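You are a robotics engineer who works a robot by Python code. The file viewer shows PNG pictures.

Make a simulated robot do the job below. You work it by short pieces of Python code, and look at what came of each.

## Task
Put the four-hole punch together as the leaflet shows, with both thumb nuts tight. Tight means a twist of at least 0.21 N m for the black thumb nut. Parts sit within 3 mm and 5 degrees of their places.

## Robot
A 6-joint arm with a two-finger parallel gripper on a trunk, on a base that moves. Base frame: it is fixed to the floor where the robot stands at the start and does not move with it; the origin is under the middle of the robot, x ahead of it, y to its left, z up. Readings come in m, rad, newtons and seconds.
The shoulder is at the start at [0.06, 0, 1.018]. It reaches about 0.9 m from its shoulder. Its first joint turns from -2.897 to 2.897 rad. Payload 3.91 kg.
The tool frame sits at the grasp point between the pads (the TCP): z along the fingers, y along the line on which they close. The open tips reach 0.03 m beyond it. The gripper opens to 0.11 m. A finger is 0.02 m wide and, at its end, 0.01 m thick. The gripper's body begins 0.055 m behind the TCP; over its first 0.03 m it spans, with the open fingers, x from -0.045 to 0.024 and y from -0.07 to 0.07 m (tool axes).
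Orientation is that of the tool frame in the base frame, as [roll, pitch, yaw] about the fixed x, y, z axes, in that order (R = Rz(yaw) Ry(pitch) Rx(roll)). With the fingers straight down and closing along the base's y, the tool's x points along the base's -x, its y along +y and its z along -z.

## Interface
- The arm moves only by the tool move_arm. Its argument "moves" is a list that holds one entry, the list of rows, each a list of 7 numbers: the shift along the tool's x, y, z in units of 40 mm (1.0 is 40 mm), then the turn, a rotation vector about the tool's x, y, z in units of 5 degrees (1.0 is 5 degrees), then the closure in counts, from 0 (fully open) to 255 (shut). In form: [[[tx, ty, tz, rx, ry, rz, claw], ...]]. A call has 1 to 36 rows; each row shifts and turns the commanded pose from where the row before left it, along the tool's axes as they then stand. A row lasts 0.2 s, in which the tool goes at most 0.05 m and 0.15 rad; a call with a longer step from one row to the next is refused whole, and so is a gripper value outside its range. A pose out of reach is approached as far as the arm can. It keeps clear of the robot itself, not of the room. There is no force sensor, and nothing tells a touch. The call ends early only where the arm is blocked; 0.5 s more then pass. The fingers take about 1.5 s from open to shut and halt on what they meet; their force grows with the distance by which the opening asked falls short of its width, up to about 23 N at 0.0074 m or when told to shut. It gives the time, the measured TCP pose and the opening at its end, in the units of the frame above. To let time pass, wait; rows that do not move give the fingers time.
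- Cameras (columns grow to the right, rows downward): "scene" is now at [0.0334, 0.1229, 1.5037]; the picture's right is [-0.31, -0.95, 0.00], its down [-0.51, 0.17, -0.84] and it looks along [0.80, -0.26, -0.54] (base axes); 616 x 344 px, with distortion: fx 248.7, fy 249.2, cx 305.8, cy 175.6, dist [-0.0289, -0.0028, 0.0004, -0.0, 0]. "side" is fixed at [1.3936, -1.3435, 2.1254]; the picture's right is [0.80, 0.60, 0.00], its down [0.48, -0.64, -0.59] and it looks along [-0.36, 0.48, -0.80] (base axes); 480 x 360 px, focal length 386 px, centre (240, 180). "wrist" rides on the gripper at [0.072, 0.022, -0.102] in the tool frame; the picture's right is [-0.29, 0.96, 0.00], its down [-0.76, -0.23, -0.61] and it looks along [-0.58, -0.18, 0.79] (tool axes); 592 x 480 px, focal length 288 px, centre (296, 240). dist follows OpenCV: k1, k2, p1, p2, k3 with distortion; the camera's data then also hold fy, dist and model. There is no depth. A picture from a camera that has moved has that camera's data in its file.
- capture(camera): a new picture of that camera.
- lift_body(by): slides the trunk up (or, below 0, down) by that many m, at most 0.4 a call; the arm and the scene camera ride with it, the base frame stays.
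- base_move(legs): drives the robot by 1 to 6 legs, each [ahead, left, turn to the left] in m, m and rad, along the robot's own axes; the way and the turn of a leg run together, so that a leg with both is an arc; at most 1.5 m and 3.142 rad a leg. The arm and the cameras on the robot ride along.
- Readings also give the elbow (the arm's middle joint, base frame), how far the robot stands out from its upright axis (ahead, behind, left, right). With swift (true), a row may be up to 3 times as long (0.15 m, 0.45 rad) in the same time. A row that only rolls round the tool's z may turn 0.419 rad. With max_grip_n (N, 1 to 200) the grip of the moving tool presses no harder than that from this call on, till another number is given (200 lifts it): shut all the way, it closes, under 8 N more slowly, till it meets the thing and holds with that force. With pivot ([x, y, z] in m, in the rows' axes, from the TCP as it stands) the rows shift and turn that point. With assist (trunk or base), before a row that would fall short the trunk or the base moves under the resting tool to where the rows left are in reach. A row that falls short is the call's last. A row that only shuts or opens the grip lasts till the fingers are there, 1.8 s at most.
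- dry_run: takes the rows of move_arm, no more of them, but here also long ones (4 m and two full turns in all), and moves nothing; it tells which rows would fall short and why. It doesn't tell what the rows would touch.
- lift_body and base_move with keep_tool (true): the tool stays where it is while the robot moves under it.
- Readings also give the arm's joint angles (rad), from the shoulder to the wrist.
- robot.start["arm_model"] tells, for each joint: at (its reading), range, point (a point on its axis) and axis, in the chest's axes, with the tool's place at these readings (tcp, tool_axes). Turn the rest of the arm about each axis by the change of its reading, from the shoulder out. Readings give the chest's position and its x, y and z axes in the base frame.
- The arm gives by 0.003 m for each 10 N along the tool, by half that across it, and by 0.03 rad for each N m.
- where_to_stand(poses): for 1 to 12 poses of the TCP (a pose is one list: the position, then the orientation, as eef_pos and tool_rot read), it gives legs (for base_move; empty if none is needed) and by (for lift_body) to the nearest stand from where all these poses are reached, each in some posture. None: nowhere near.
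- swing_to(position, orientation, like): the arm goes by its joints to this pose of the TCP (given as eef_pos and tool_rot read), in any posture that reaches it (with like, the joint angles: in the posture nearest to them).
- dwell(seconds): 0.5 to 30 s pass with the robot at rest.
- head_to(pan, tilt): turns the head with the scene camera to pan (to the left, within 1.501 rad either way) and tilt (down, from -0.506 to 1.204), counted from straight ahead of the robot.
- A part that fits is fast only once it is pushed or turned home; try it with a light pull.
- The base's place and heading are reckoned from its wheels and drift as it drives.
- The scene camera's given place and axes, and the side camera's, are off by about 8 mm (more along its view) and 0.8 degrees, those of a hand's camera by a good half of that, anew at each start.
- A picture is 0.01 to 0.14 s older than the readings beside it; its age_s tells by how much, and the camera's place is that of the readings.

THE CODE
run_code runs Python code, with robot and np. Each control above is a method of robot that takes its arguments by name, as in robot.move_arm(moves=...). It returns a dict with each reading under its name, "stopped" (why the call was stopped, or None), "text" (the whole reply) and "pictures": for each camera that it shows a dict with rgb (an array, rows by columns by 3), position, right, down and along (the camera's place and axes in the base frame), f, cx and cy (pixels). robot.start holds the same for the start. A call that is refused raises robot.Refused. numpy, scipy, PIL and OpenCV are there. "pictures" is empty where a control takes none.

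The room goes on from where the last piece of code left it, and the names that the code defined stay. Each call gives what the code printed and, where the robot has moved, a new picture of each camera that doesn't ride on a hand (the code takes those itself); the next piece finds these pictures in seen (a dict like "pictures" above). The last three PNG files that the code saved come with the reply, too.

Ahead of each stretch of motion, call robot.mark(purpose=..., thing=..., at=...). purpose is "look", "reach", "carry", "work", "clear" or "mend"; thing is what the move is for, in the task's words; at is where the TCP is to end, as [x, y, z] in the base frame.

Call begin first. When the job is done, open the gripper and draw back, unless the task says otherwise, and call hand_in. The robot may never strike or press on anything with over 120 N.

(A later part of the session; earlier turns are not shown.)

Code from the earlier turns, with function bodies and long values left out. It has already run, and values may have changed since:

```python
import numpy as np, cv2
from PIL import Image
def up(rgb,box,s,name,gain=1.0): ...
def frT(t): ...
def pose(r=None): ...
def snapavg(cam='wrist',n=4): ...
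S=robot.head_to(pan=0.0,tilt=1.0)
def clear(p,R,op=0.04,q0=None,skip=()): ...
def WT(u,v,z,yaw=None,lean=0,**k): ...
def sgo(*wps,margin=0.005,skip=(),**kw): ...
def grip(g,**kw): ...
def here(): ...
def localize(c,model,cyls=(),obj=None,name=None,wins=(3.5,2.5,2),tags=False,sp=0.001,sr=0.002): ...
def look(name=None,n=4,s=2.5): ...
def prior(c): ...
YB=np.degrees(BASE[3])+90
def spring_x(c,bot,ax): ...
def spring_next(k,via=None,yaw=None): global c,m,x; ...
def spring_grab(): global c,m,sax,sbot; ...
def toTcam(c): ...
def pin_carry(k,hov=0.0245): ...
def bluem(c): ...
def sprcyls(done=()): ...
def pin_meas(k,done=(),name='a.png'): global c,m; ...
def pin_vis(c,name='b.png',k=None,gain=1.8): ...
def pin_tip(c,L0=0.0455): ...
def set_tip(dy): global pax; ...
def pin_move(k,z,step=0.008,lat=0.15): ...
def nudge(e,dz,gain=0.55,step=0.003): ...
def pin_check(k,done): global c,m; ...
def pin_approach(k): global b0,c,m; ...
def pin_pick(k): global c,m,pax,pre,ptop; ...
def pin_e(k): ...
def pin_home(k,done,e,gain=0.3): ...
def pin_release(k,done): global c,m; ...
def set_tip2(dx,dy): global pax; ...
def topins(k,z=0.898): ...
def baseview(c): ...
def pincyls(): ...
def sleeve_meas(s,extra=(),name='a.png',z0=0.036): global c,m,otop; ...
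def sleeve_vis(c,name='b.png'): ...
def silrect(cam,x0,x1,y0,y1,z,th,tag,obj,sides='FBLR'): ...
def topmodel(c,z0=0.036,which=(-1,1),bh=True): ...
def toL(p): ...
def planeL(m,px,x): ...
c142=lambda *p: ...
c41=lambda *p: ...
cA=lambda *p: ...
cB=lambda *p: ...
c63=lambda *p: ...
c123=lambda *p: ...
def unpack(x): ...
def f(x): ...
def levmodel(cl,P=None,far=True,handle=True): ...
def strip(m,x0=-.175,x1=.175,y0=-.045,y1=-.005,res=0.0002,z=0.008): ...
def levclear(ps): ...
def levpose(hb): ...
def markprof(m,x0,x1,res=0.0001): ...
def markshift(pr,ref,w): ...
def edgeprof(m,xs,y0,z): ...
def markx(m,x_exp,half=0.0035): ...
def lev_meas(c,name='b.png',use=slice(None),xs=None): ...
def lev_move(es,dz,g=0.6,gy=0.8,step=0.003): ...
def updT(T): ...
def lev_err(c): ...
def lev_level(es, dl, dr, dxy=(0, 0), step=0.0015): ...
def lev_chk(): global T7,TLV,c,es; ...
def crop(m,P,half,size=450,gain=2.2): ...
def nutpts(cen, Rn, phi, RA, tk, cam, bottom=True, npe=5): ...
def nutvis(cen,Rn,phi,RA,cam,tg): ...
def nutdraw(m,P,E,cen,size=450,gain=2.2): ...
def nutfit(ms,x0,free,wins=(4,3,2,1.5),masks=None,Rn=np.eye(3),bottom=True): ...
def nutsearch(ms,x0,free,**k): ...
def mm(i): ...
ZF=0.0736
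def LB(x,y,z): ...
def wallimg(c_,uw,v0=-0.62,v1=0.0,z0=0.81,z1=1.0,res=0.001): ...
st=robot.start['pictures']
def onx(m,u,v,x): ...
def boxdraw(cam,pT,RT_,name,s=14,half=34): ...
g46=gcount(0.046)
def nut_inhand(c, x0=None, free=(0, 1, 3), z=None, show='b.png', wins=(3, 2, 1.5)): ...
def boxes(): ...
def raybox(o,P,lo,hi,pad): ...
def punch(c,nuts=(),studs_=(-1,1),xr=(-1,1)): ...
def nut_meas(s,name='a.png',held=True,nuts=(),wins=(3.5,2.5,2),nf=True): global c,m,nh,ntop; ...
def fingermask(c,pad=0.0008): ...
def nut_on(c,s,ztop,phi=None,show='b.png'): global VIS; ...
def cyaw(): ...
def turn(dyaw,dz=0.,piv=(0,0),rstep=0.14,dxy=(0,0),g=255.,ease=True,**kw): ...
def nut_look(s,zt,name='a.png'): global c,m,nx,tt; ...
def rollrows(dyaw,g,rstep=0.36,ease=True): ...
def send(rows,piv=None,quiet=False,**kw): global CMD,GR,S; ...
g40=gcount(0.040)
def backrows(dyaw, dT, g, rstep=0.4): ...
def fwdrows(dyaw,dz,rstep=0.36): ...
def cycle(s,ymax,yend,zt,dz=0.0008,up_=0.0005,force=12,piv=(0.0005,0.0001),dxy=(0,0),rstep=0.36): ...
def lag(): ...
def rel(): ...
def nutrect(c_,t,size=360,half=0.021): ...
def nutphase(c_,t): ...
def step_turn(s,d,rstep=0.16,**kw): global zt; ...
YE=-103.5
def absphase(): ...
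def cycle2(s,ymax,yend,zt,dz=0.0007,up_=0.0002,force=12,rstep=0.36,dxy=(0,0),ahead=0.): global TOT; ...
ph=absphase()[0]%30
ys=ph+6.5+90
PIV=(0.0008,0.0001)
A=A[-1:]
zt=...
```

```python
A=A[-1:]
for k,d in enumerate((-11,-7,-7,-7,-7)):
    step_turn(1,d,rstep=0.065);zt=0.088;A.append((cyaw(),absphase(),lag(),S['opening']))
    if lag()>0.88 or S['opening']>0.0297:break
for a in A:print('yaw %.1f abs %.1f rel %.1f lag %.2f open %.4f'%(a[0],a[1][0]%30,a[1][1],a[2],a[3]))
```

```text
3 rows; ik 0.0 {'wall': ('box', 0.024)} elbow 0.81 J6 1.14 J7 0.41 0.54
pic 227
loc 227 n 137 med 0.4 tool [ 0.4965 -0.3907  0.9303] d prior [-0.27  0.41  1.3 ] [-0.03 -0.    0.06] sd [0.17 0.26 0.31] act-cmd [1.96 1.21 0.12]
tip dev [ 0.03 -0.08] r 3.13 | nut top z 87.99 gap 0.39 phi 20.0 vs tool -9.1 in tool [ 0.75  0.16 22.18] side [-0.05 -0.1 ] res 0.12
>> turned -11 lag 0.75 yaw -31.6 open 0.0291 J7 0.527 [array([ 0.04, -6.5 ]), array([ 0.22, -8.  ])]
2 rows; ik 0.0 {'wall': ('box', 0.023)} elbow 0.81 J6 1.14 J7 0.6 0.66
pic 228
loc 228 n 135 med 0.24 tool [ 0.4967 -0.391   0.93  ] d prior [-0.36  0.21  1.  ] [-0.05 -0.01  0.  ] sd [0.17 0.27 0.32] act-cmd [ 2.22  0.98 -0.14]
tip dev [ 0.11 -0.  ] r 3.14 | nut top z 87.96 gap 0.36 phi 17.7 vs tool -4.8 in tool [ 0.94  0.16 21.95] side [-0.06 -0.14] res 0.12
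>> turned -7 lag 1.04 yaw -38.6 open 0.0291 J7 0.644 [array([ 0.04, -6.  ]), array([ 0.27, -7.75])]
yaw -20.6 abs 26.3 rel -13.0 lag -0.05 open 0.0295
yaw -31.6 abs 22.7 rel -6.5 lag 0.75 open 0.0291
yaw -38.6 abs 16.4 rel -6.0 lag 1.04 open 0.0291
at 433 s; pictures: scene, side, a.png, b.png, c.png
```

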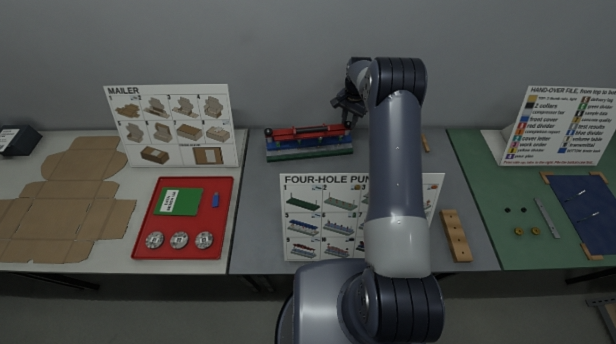

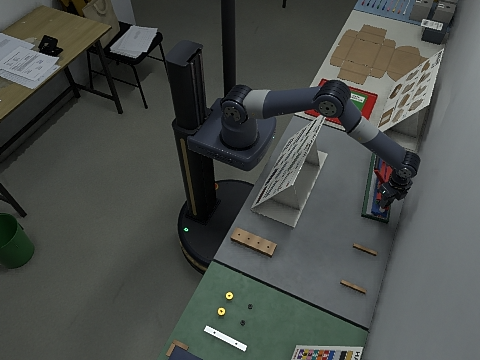

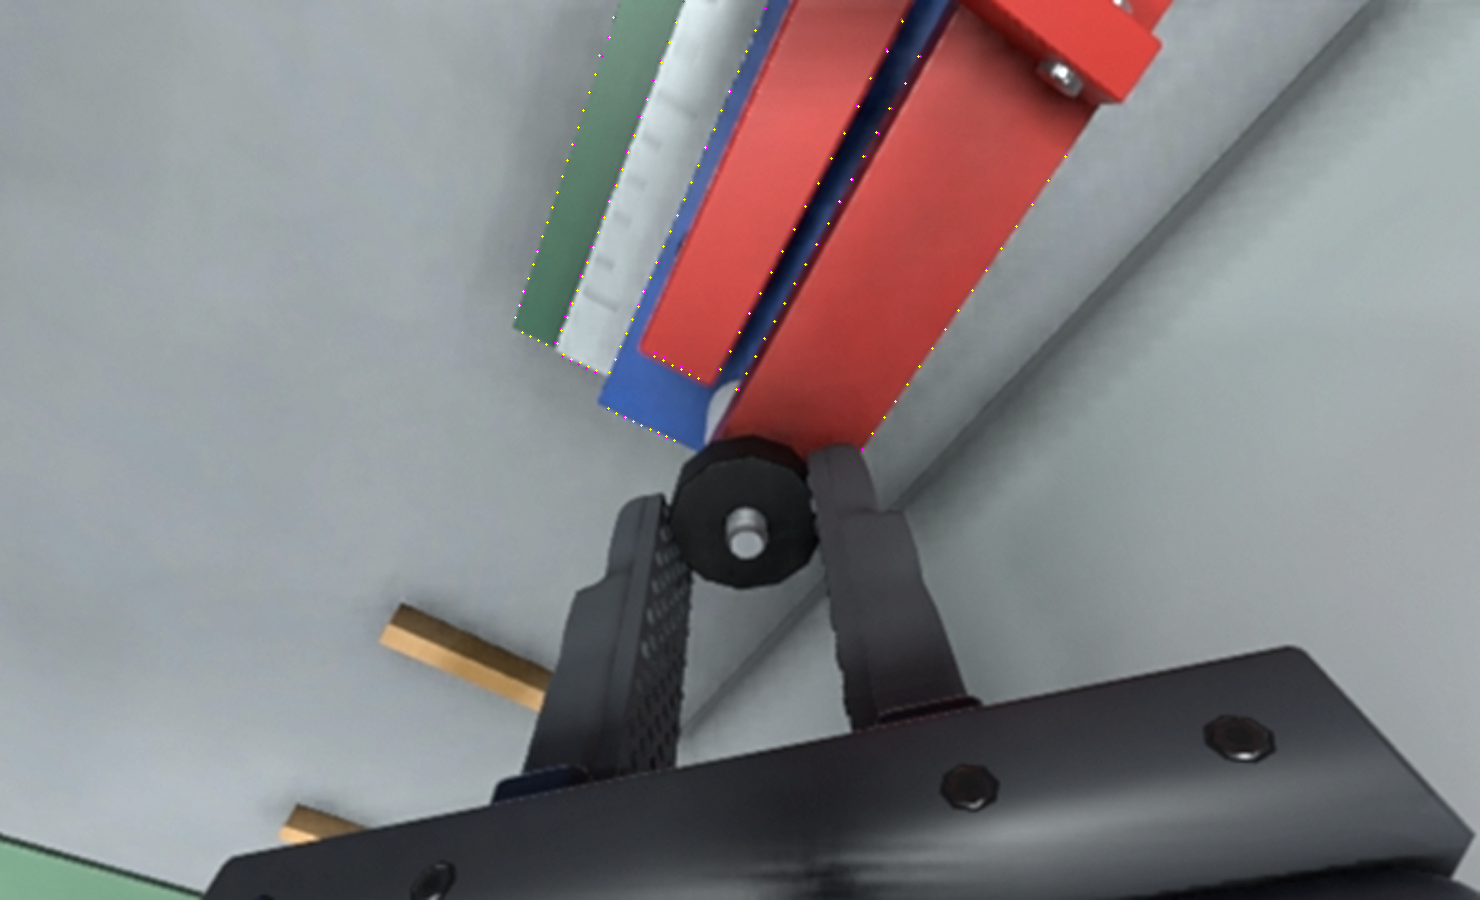

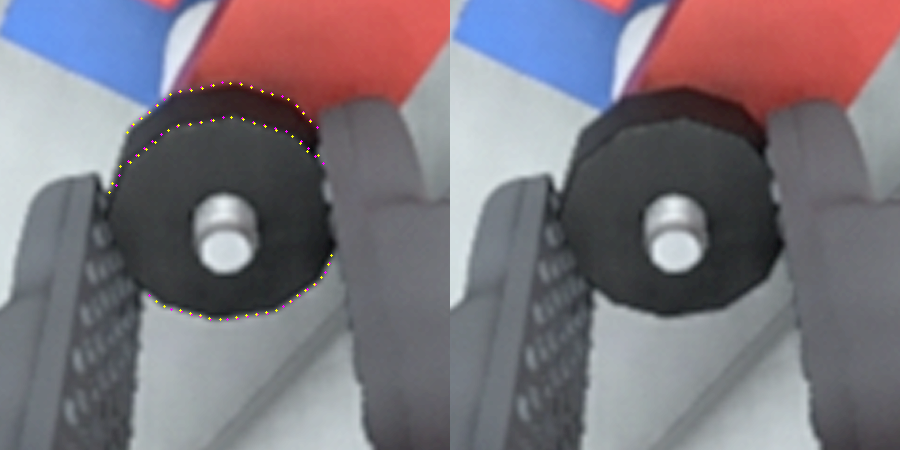

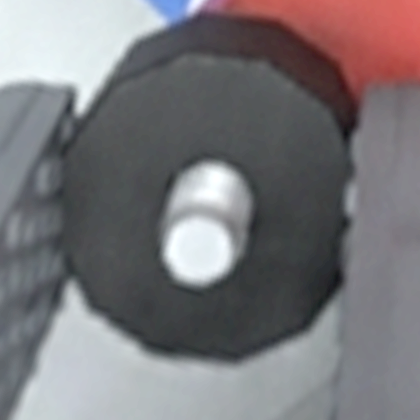

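```python
p0=here();y0=cyaw();pf=np.array([0.335,-0.30,1.07])
robot.mark(purpose='clear',thing='four-hole punch',at=[float(x) for x in frT(pf)])
wps=[WT(p0[0],p0[1],p0[2]+0.06,y0,g=g46,r=0.02,step=0.035),WT(0.44,-0.375,1.045,-20,g=g46,r=0.03,step=0.045),WT(*pf,YB+10,g=0,step=0.04)]
grip(g46)
sgo(*wps,margin=0.012,skip=('stud',))
if S['opening']<0.108:grip(0)
cF=look(None,n=8);up(cF['rgb'],(0,0,592,360),2.7,'a.png',1.3)
cs=snapavg('scene',12);up(cs['rgb'],(255,112,365,172),14,'b.png',1.5)
cd=snapavg('side',12);up(cd['rgb'],(345,130,425,235),11,'c.png',1.4)
```

```text
t 434.9 T [ 0.4966 -0.3916  0.9295] err mm [ 2.2  0.4 -0.7] rot deg [ 0.16  0.11 -0.04] open 0.046 q [0.016, 1.204, 0.0, 0.791, 0.003, 1.147, 0.661] chestz 1.1411
10 rows; ik 0.0 {'wall': ('box', 0.023)} elbow 0.81 J6 1.09 J7 -0.13 0.66
t 437.5 T [ 0.3361 -0.2977  1.0698] err mm [ 1.1  2.3 -0.2] rot deg [ 0.05 -0.17 -0.2 ] open 0.1101 q [-0.18, 0.618, 0.0, 1.433, 0.0, 1.087, -0.12] chestz 1.142
pic 229
pic 230
pic 231
at 437 s; pictures: scene, side, a.png, b.png, c.png
```

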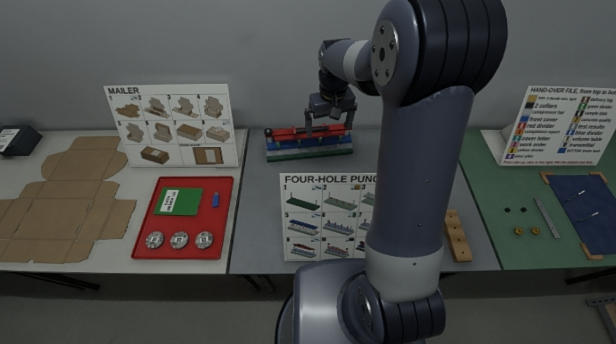

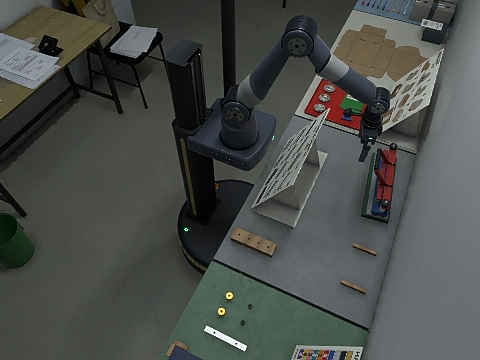

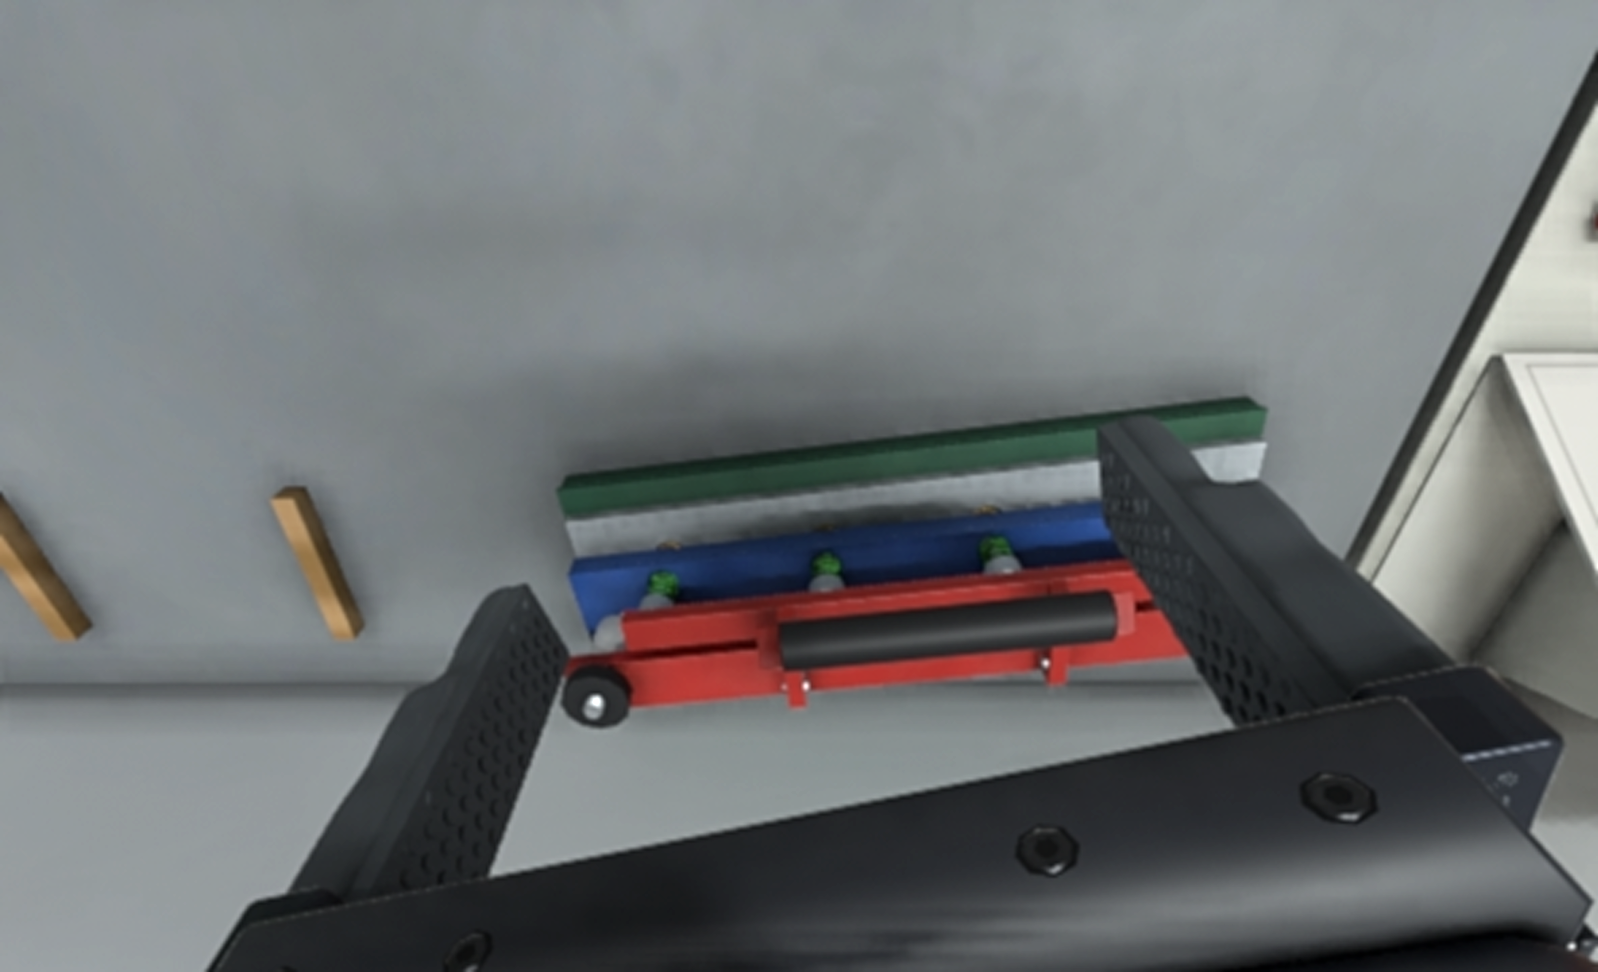

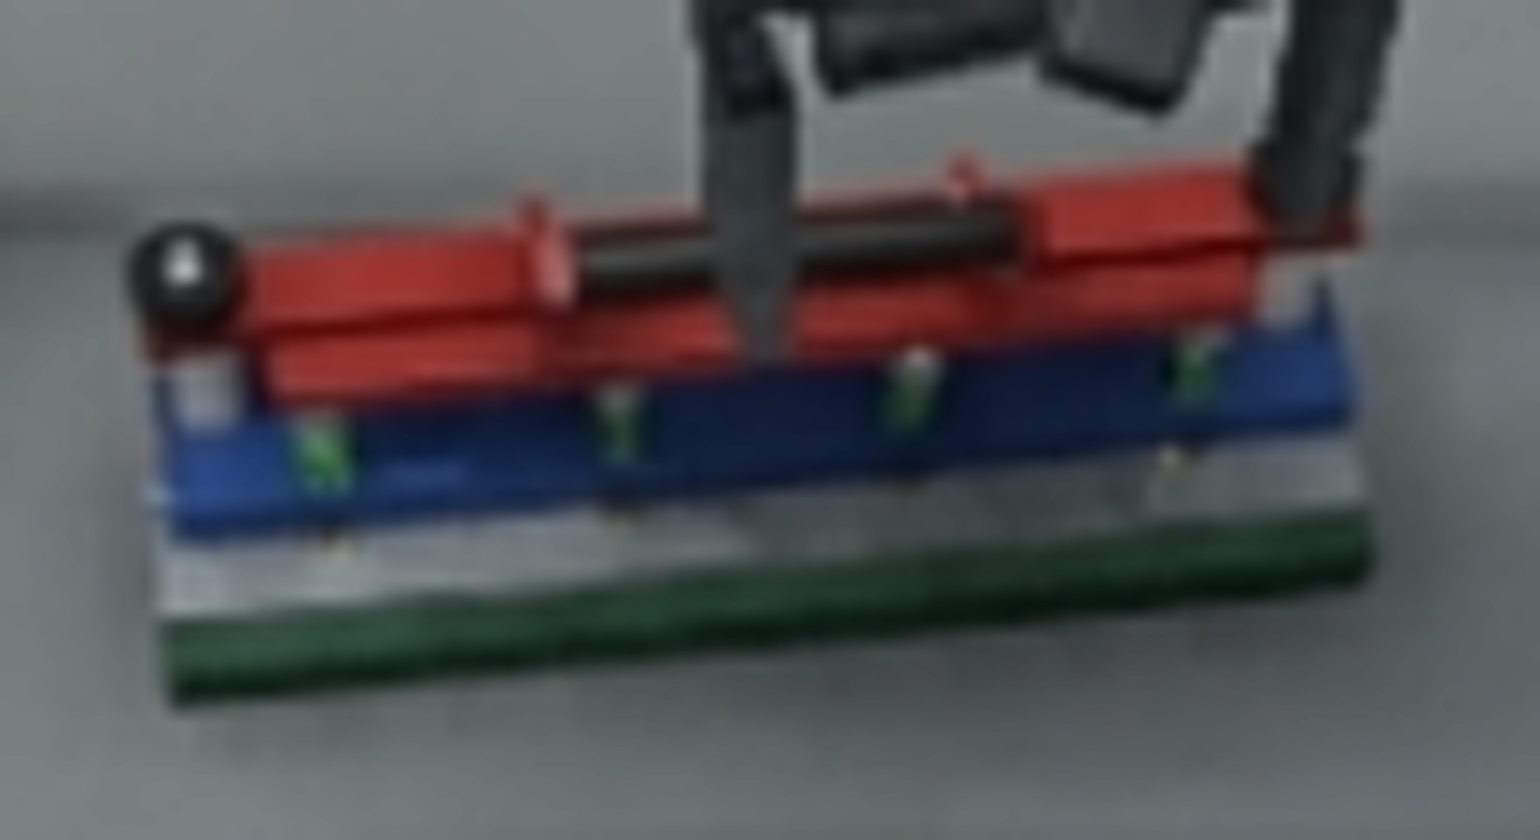

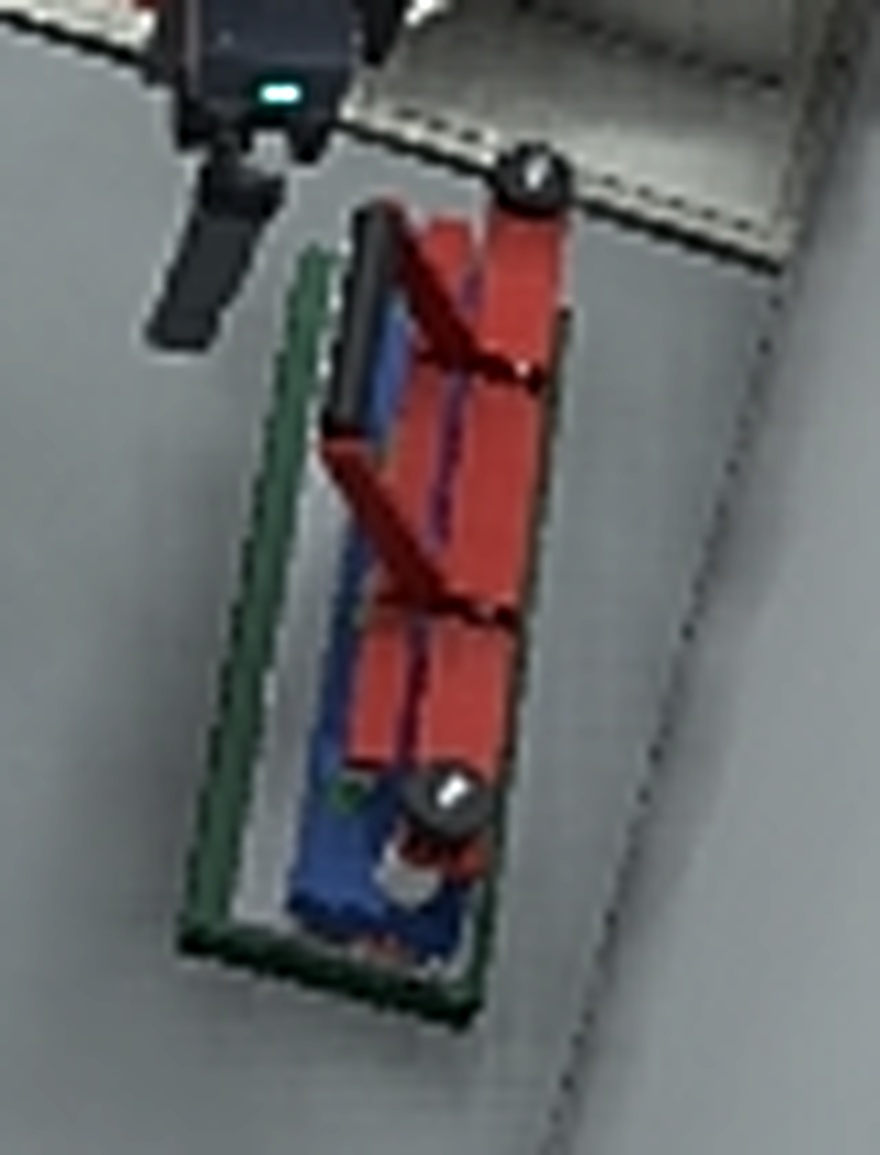

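```python
cF['ref']=prior(cF);m=localize(cF,punch(cF,nuts=[(-1,ZF,ZF+.0145),(1,ZF,ZF+.0145)],studs_=()),name='b.png',tags=True,sp=0.0015)
print(clear(*pose(),0.11,None,())[2])
a0=st['side']['rgb'];a1=cd['rgb']
Image.fromarray(np.hstack([cv2.resize(np.clip(np.ascontiguousarray(x[:,170:480])*1.4,0,255).astype(np.uint8),None,fx=2.6,fy=2.6,interpolation=cv2.INTER_CUBIC) for x in(a0,a1)])).save('a.png')
```

```text
loc 229 n 306 med 0.14 tool [ 0.3368 -0.2984  1.0697] d prior [-0.02  0.17  1.12] [-0.01  0.02 -0.03] sd [0.52 0.56 0.33] act-cmd [ 1.83  1.63 -0.27]
{'baFb': (78, 0.12), 'baL': (4, -0.13), 'baR': (4, -0.03), 'blFb': (62, -0.14), 'blR': (11, 0.03), 'frB': (49, 0.02), 'frFb': (6, 0.07), 'grFb': (65, -0.16), 'grL': (1, 0.38), 'grR': (7, 0.2), 'prB': (13, 0.67), 'prR': (6, -0.9)}
{'leaf': ('cam', 0.112), 'mailer': ('f', 0.299), 'wall': ('box', 0.186), 'stud': ('f', 0.181), 'handle': ('f', 0.097)}
at 437 s; pictures: b.png, a.png
```

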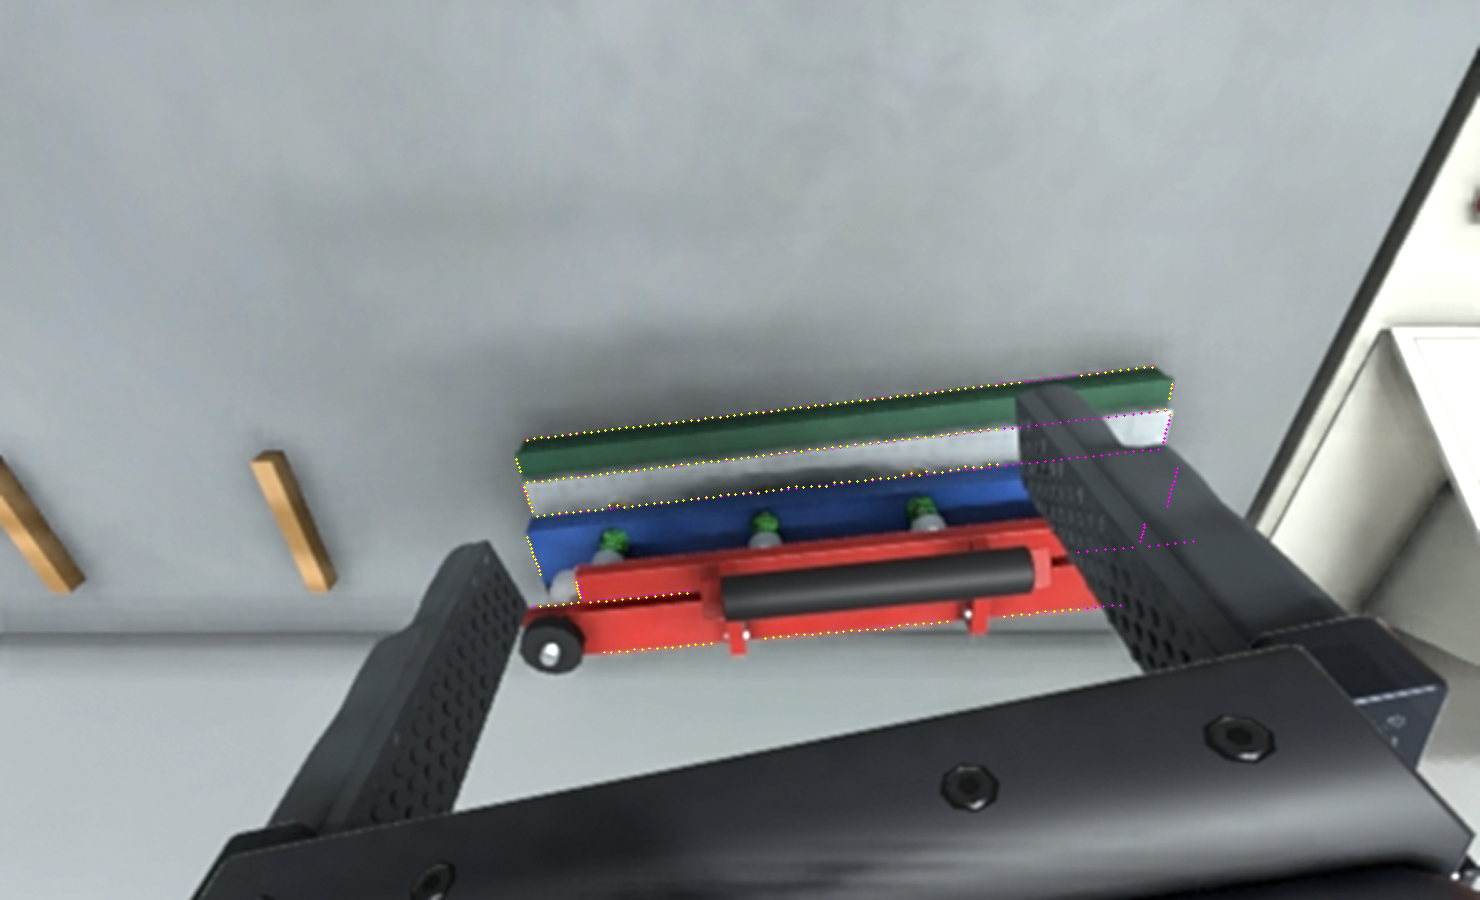

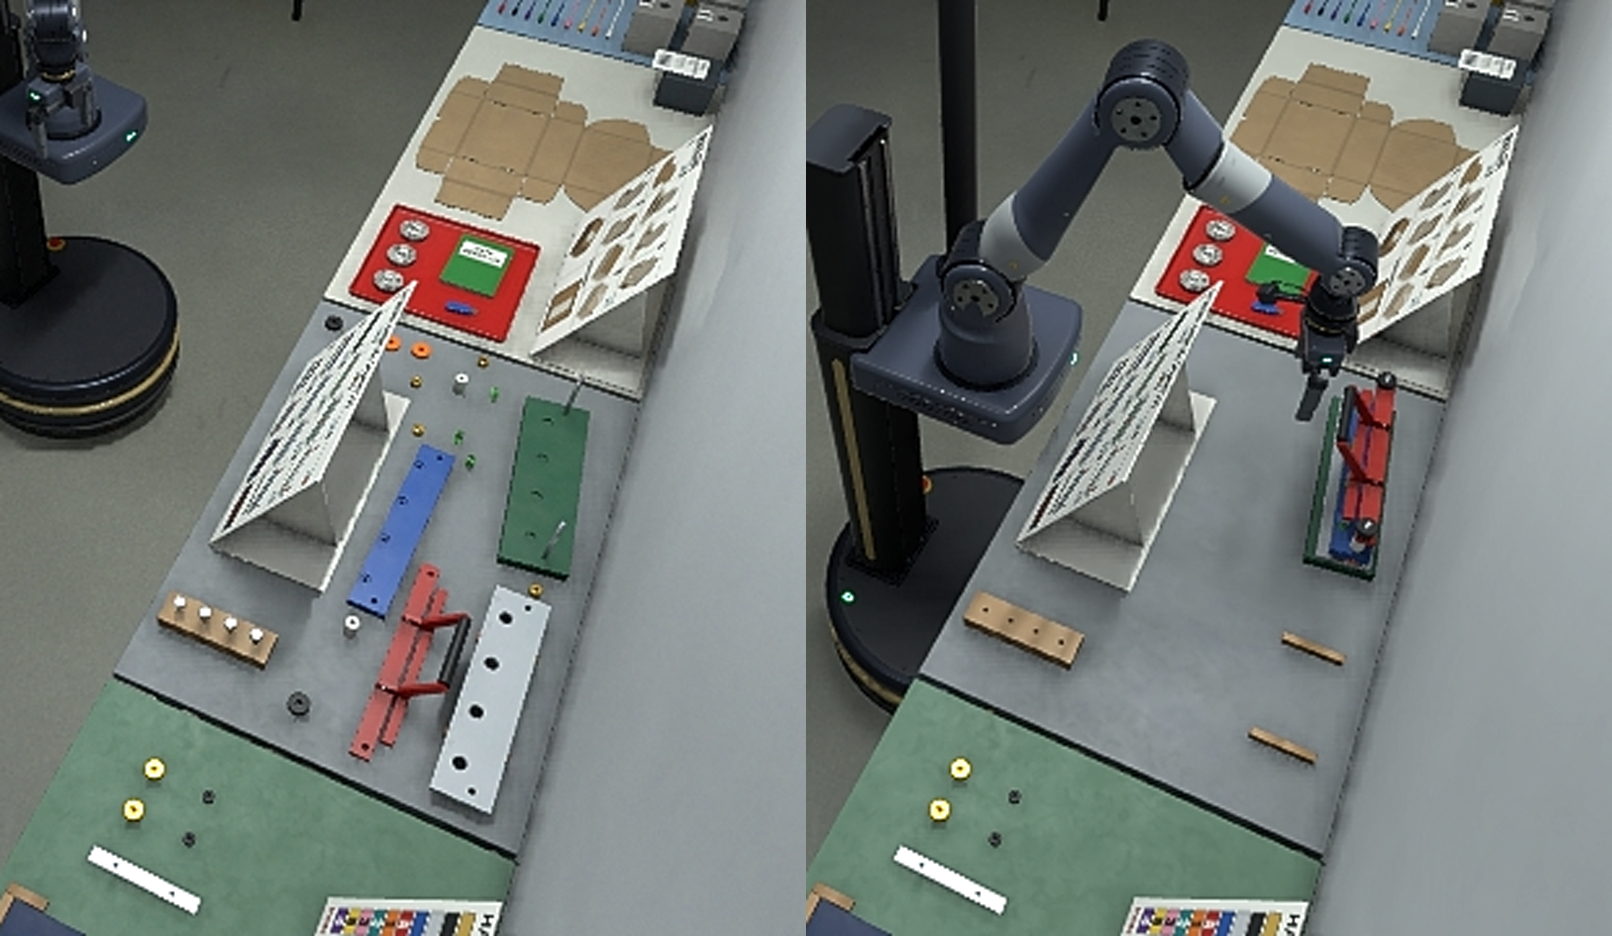

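Request:
hand_in()

```text
Handed in.
```

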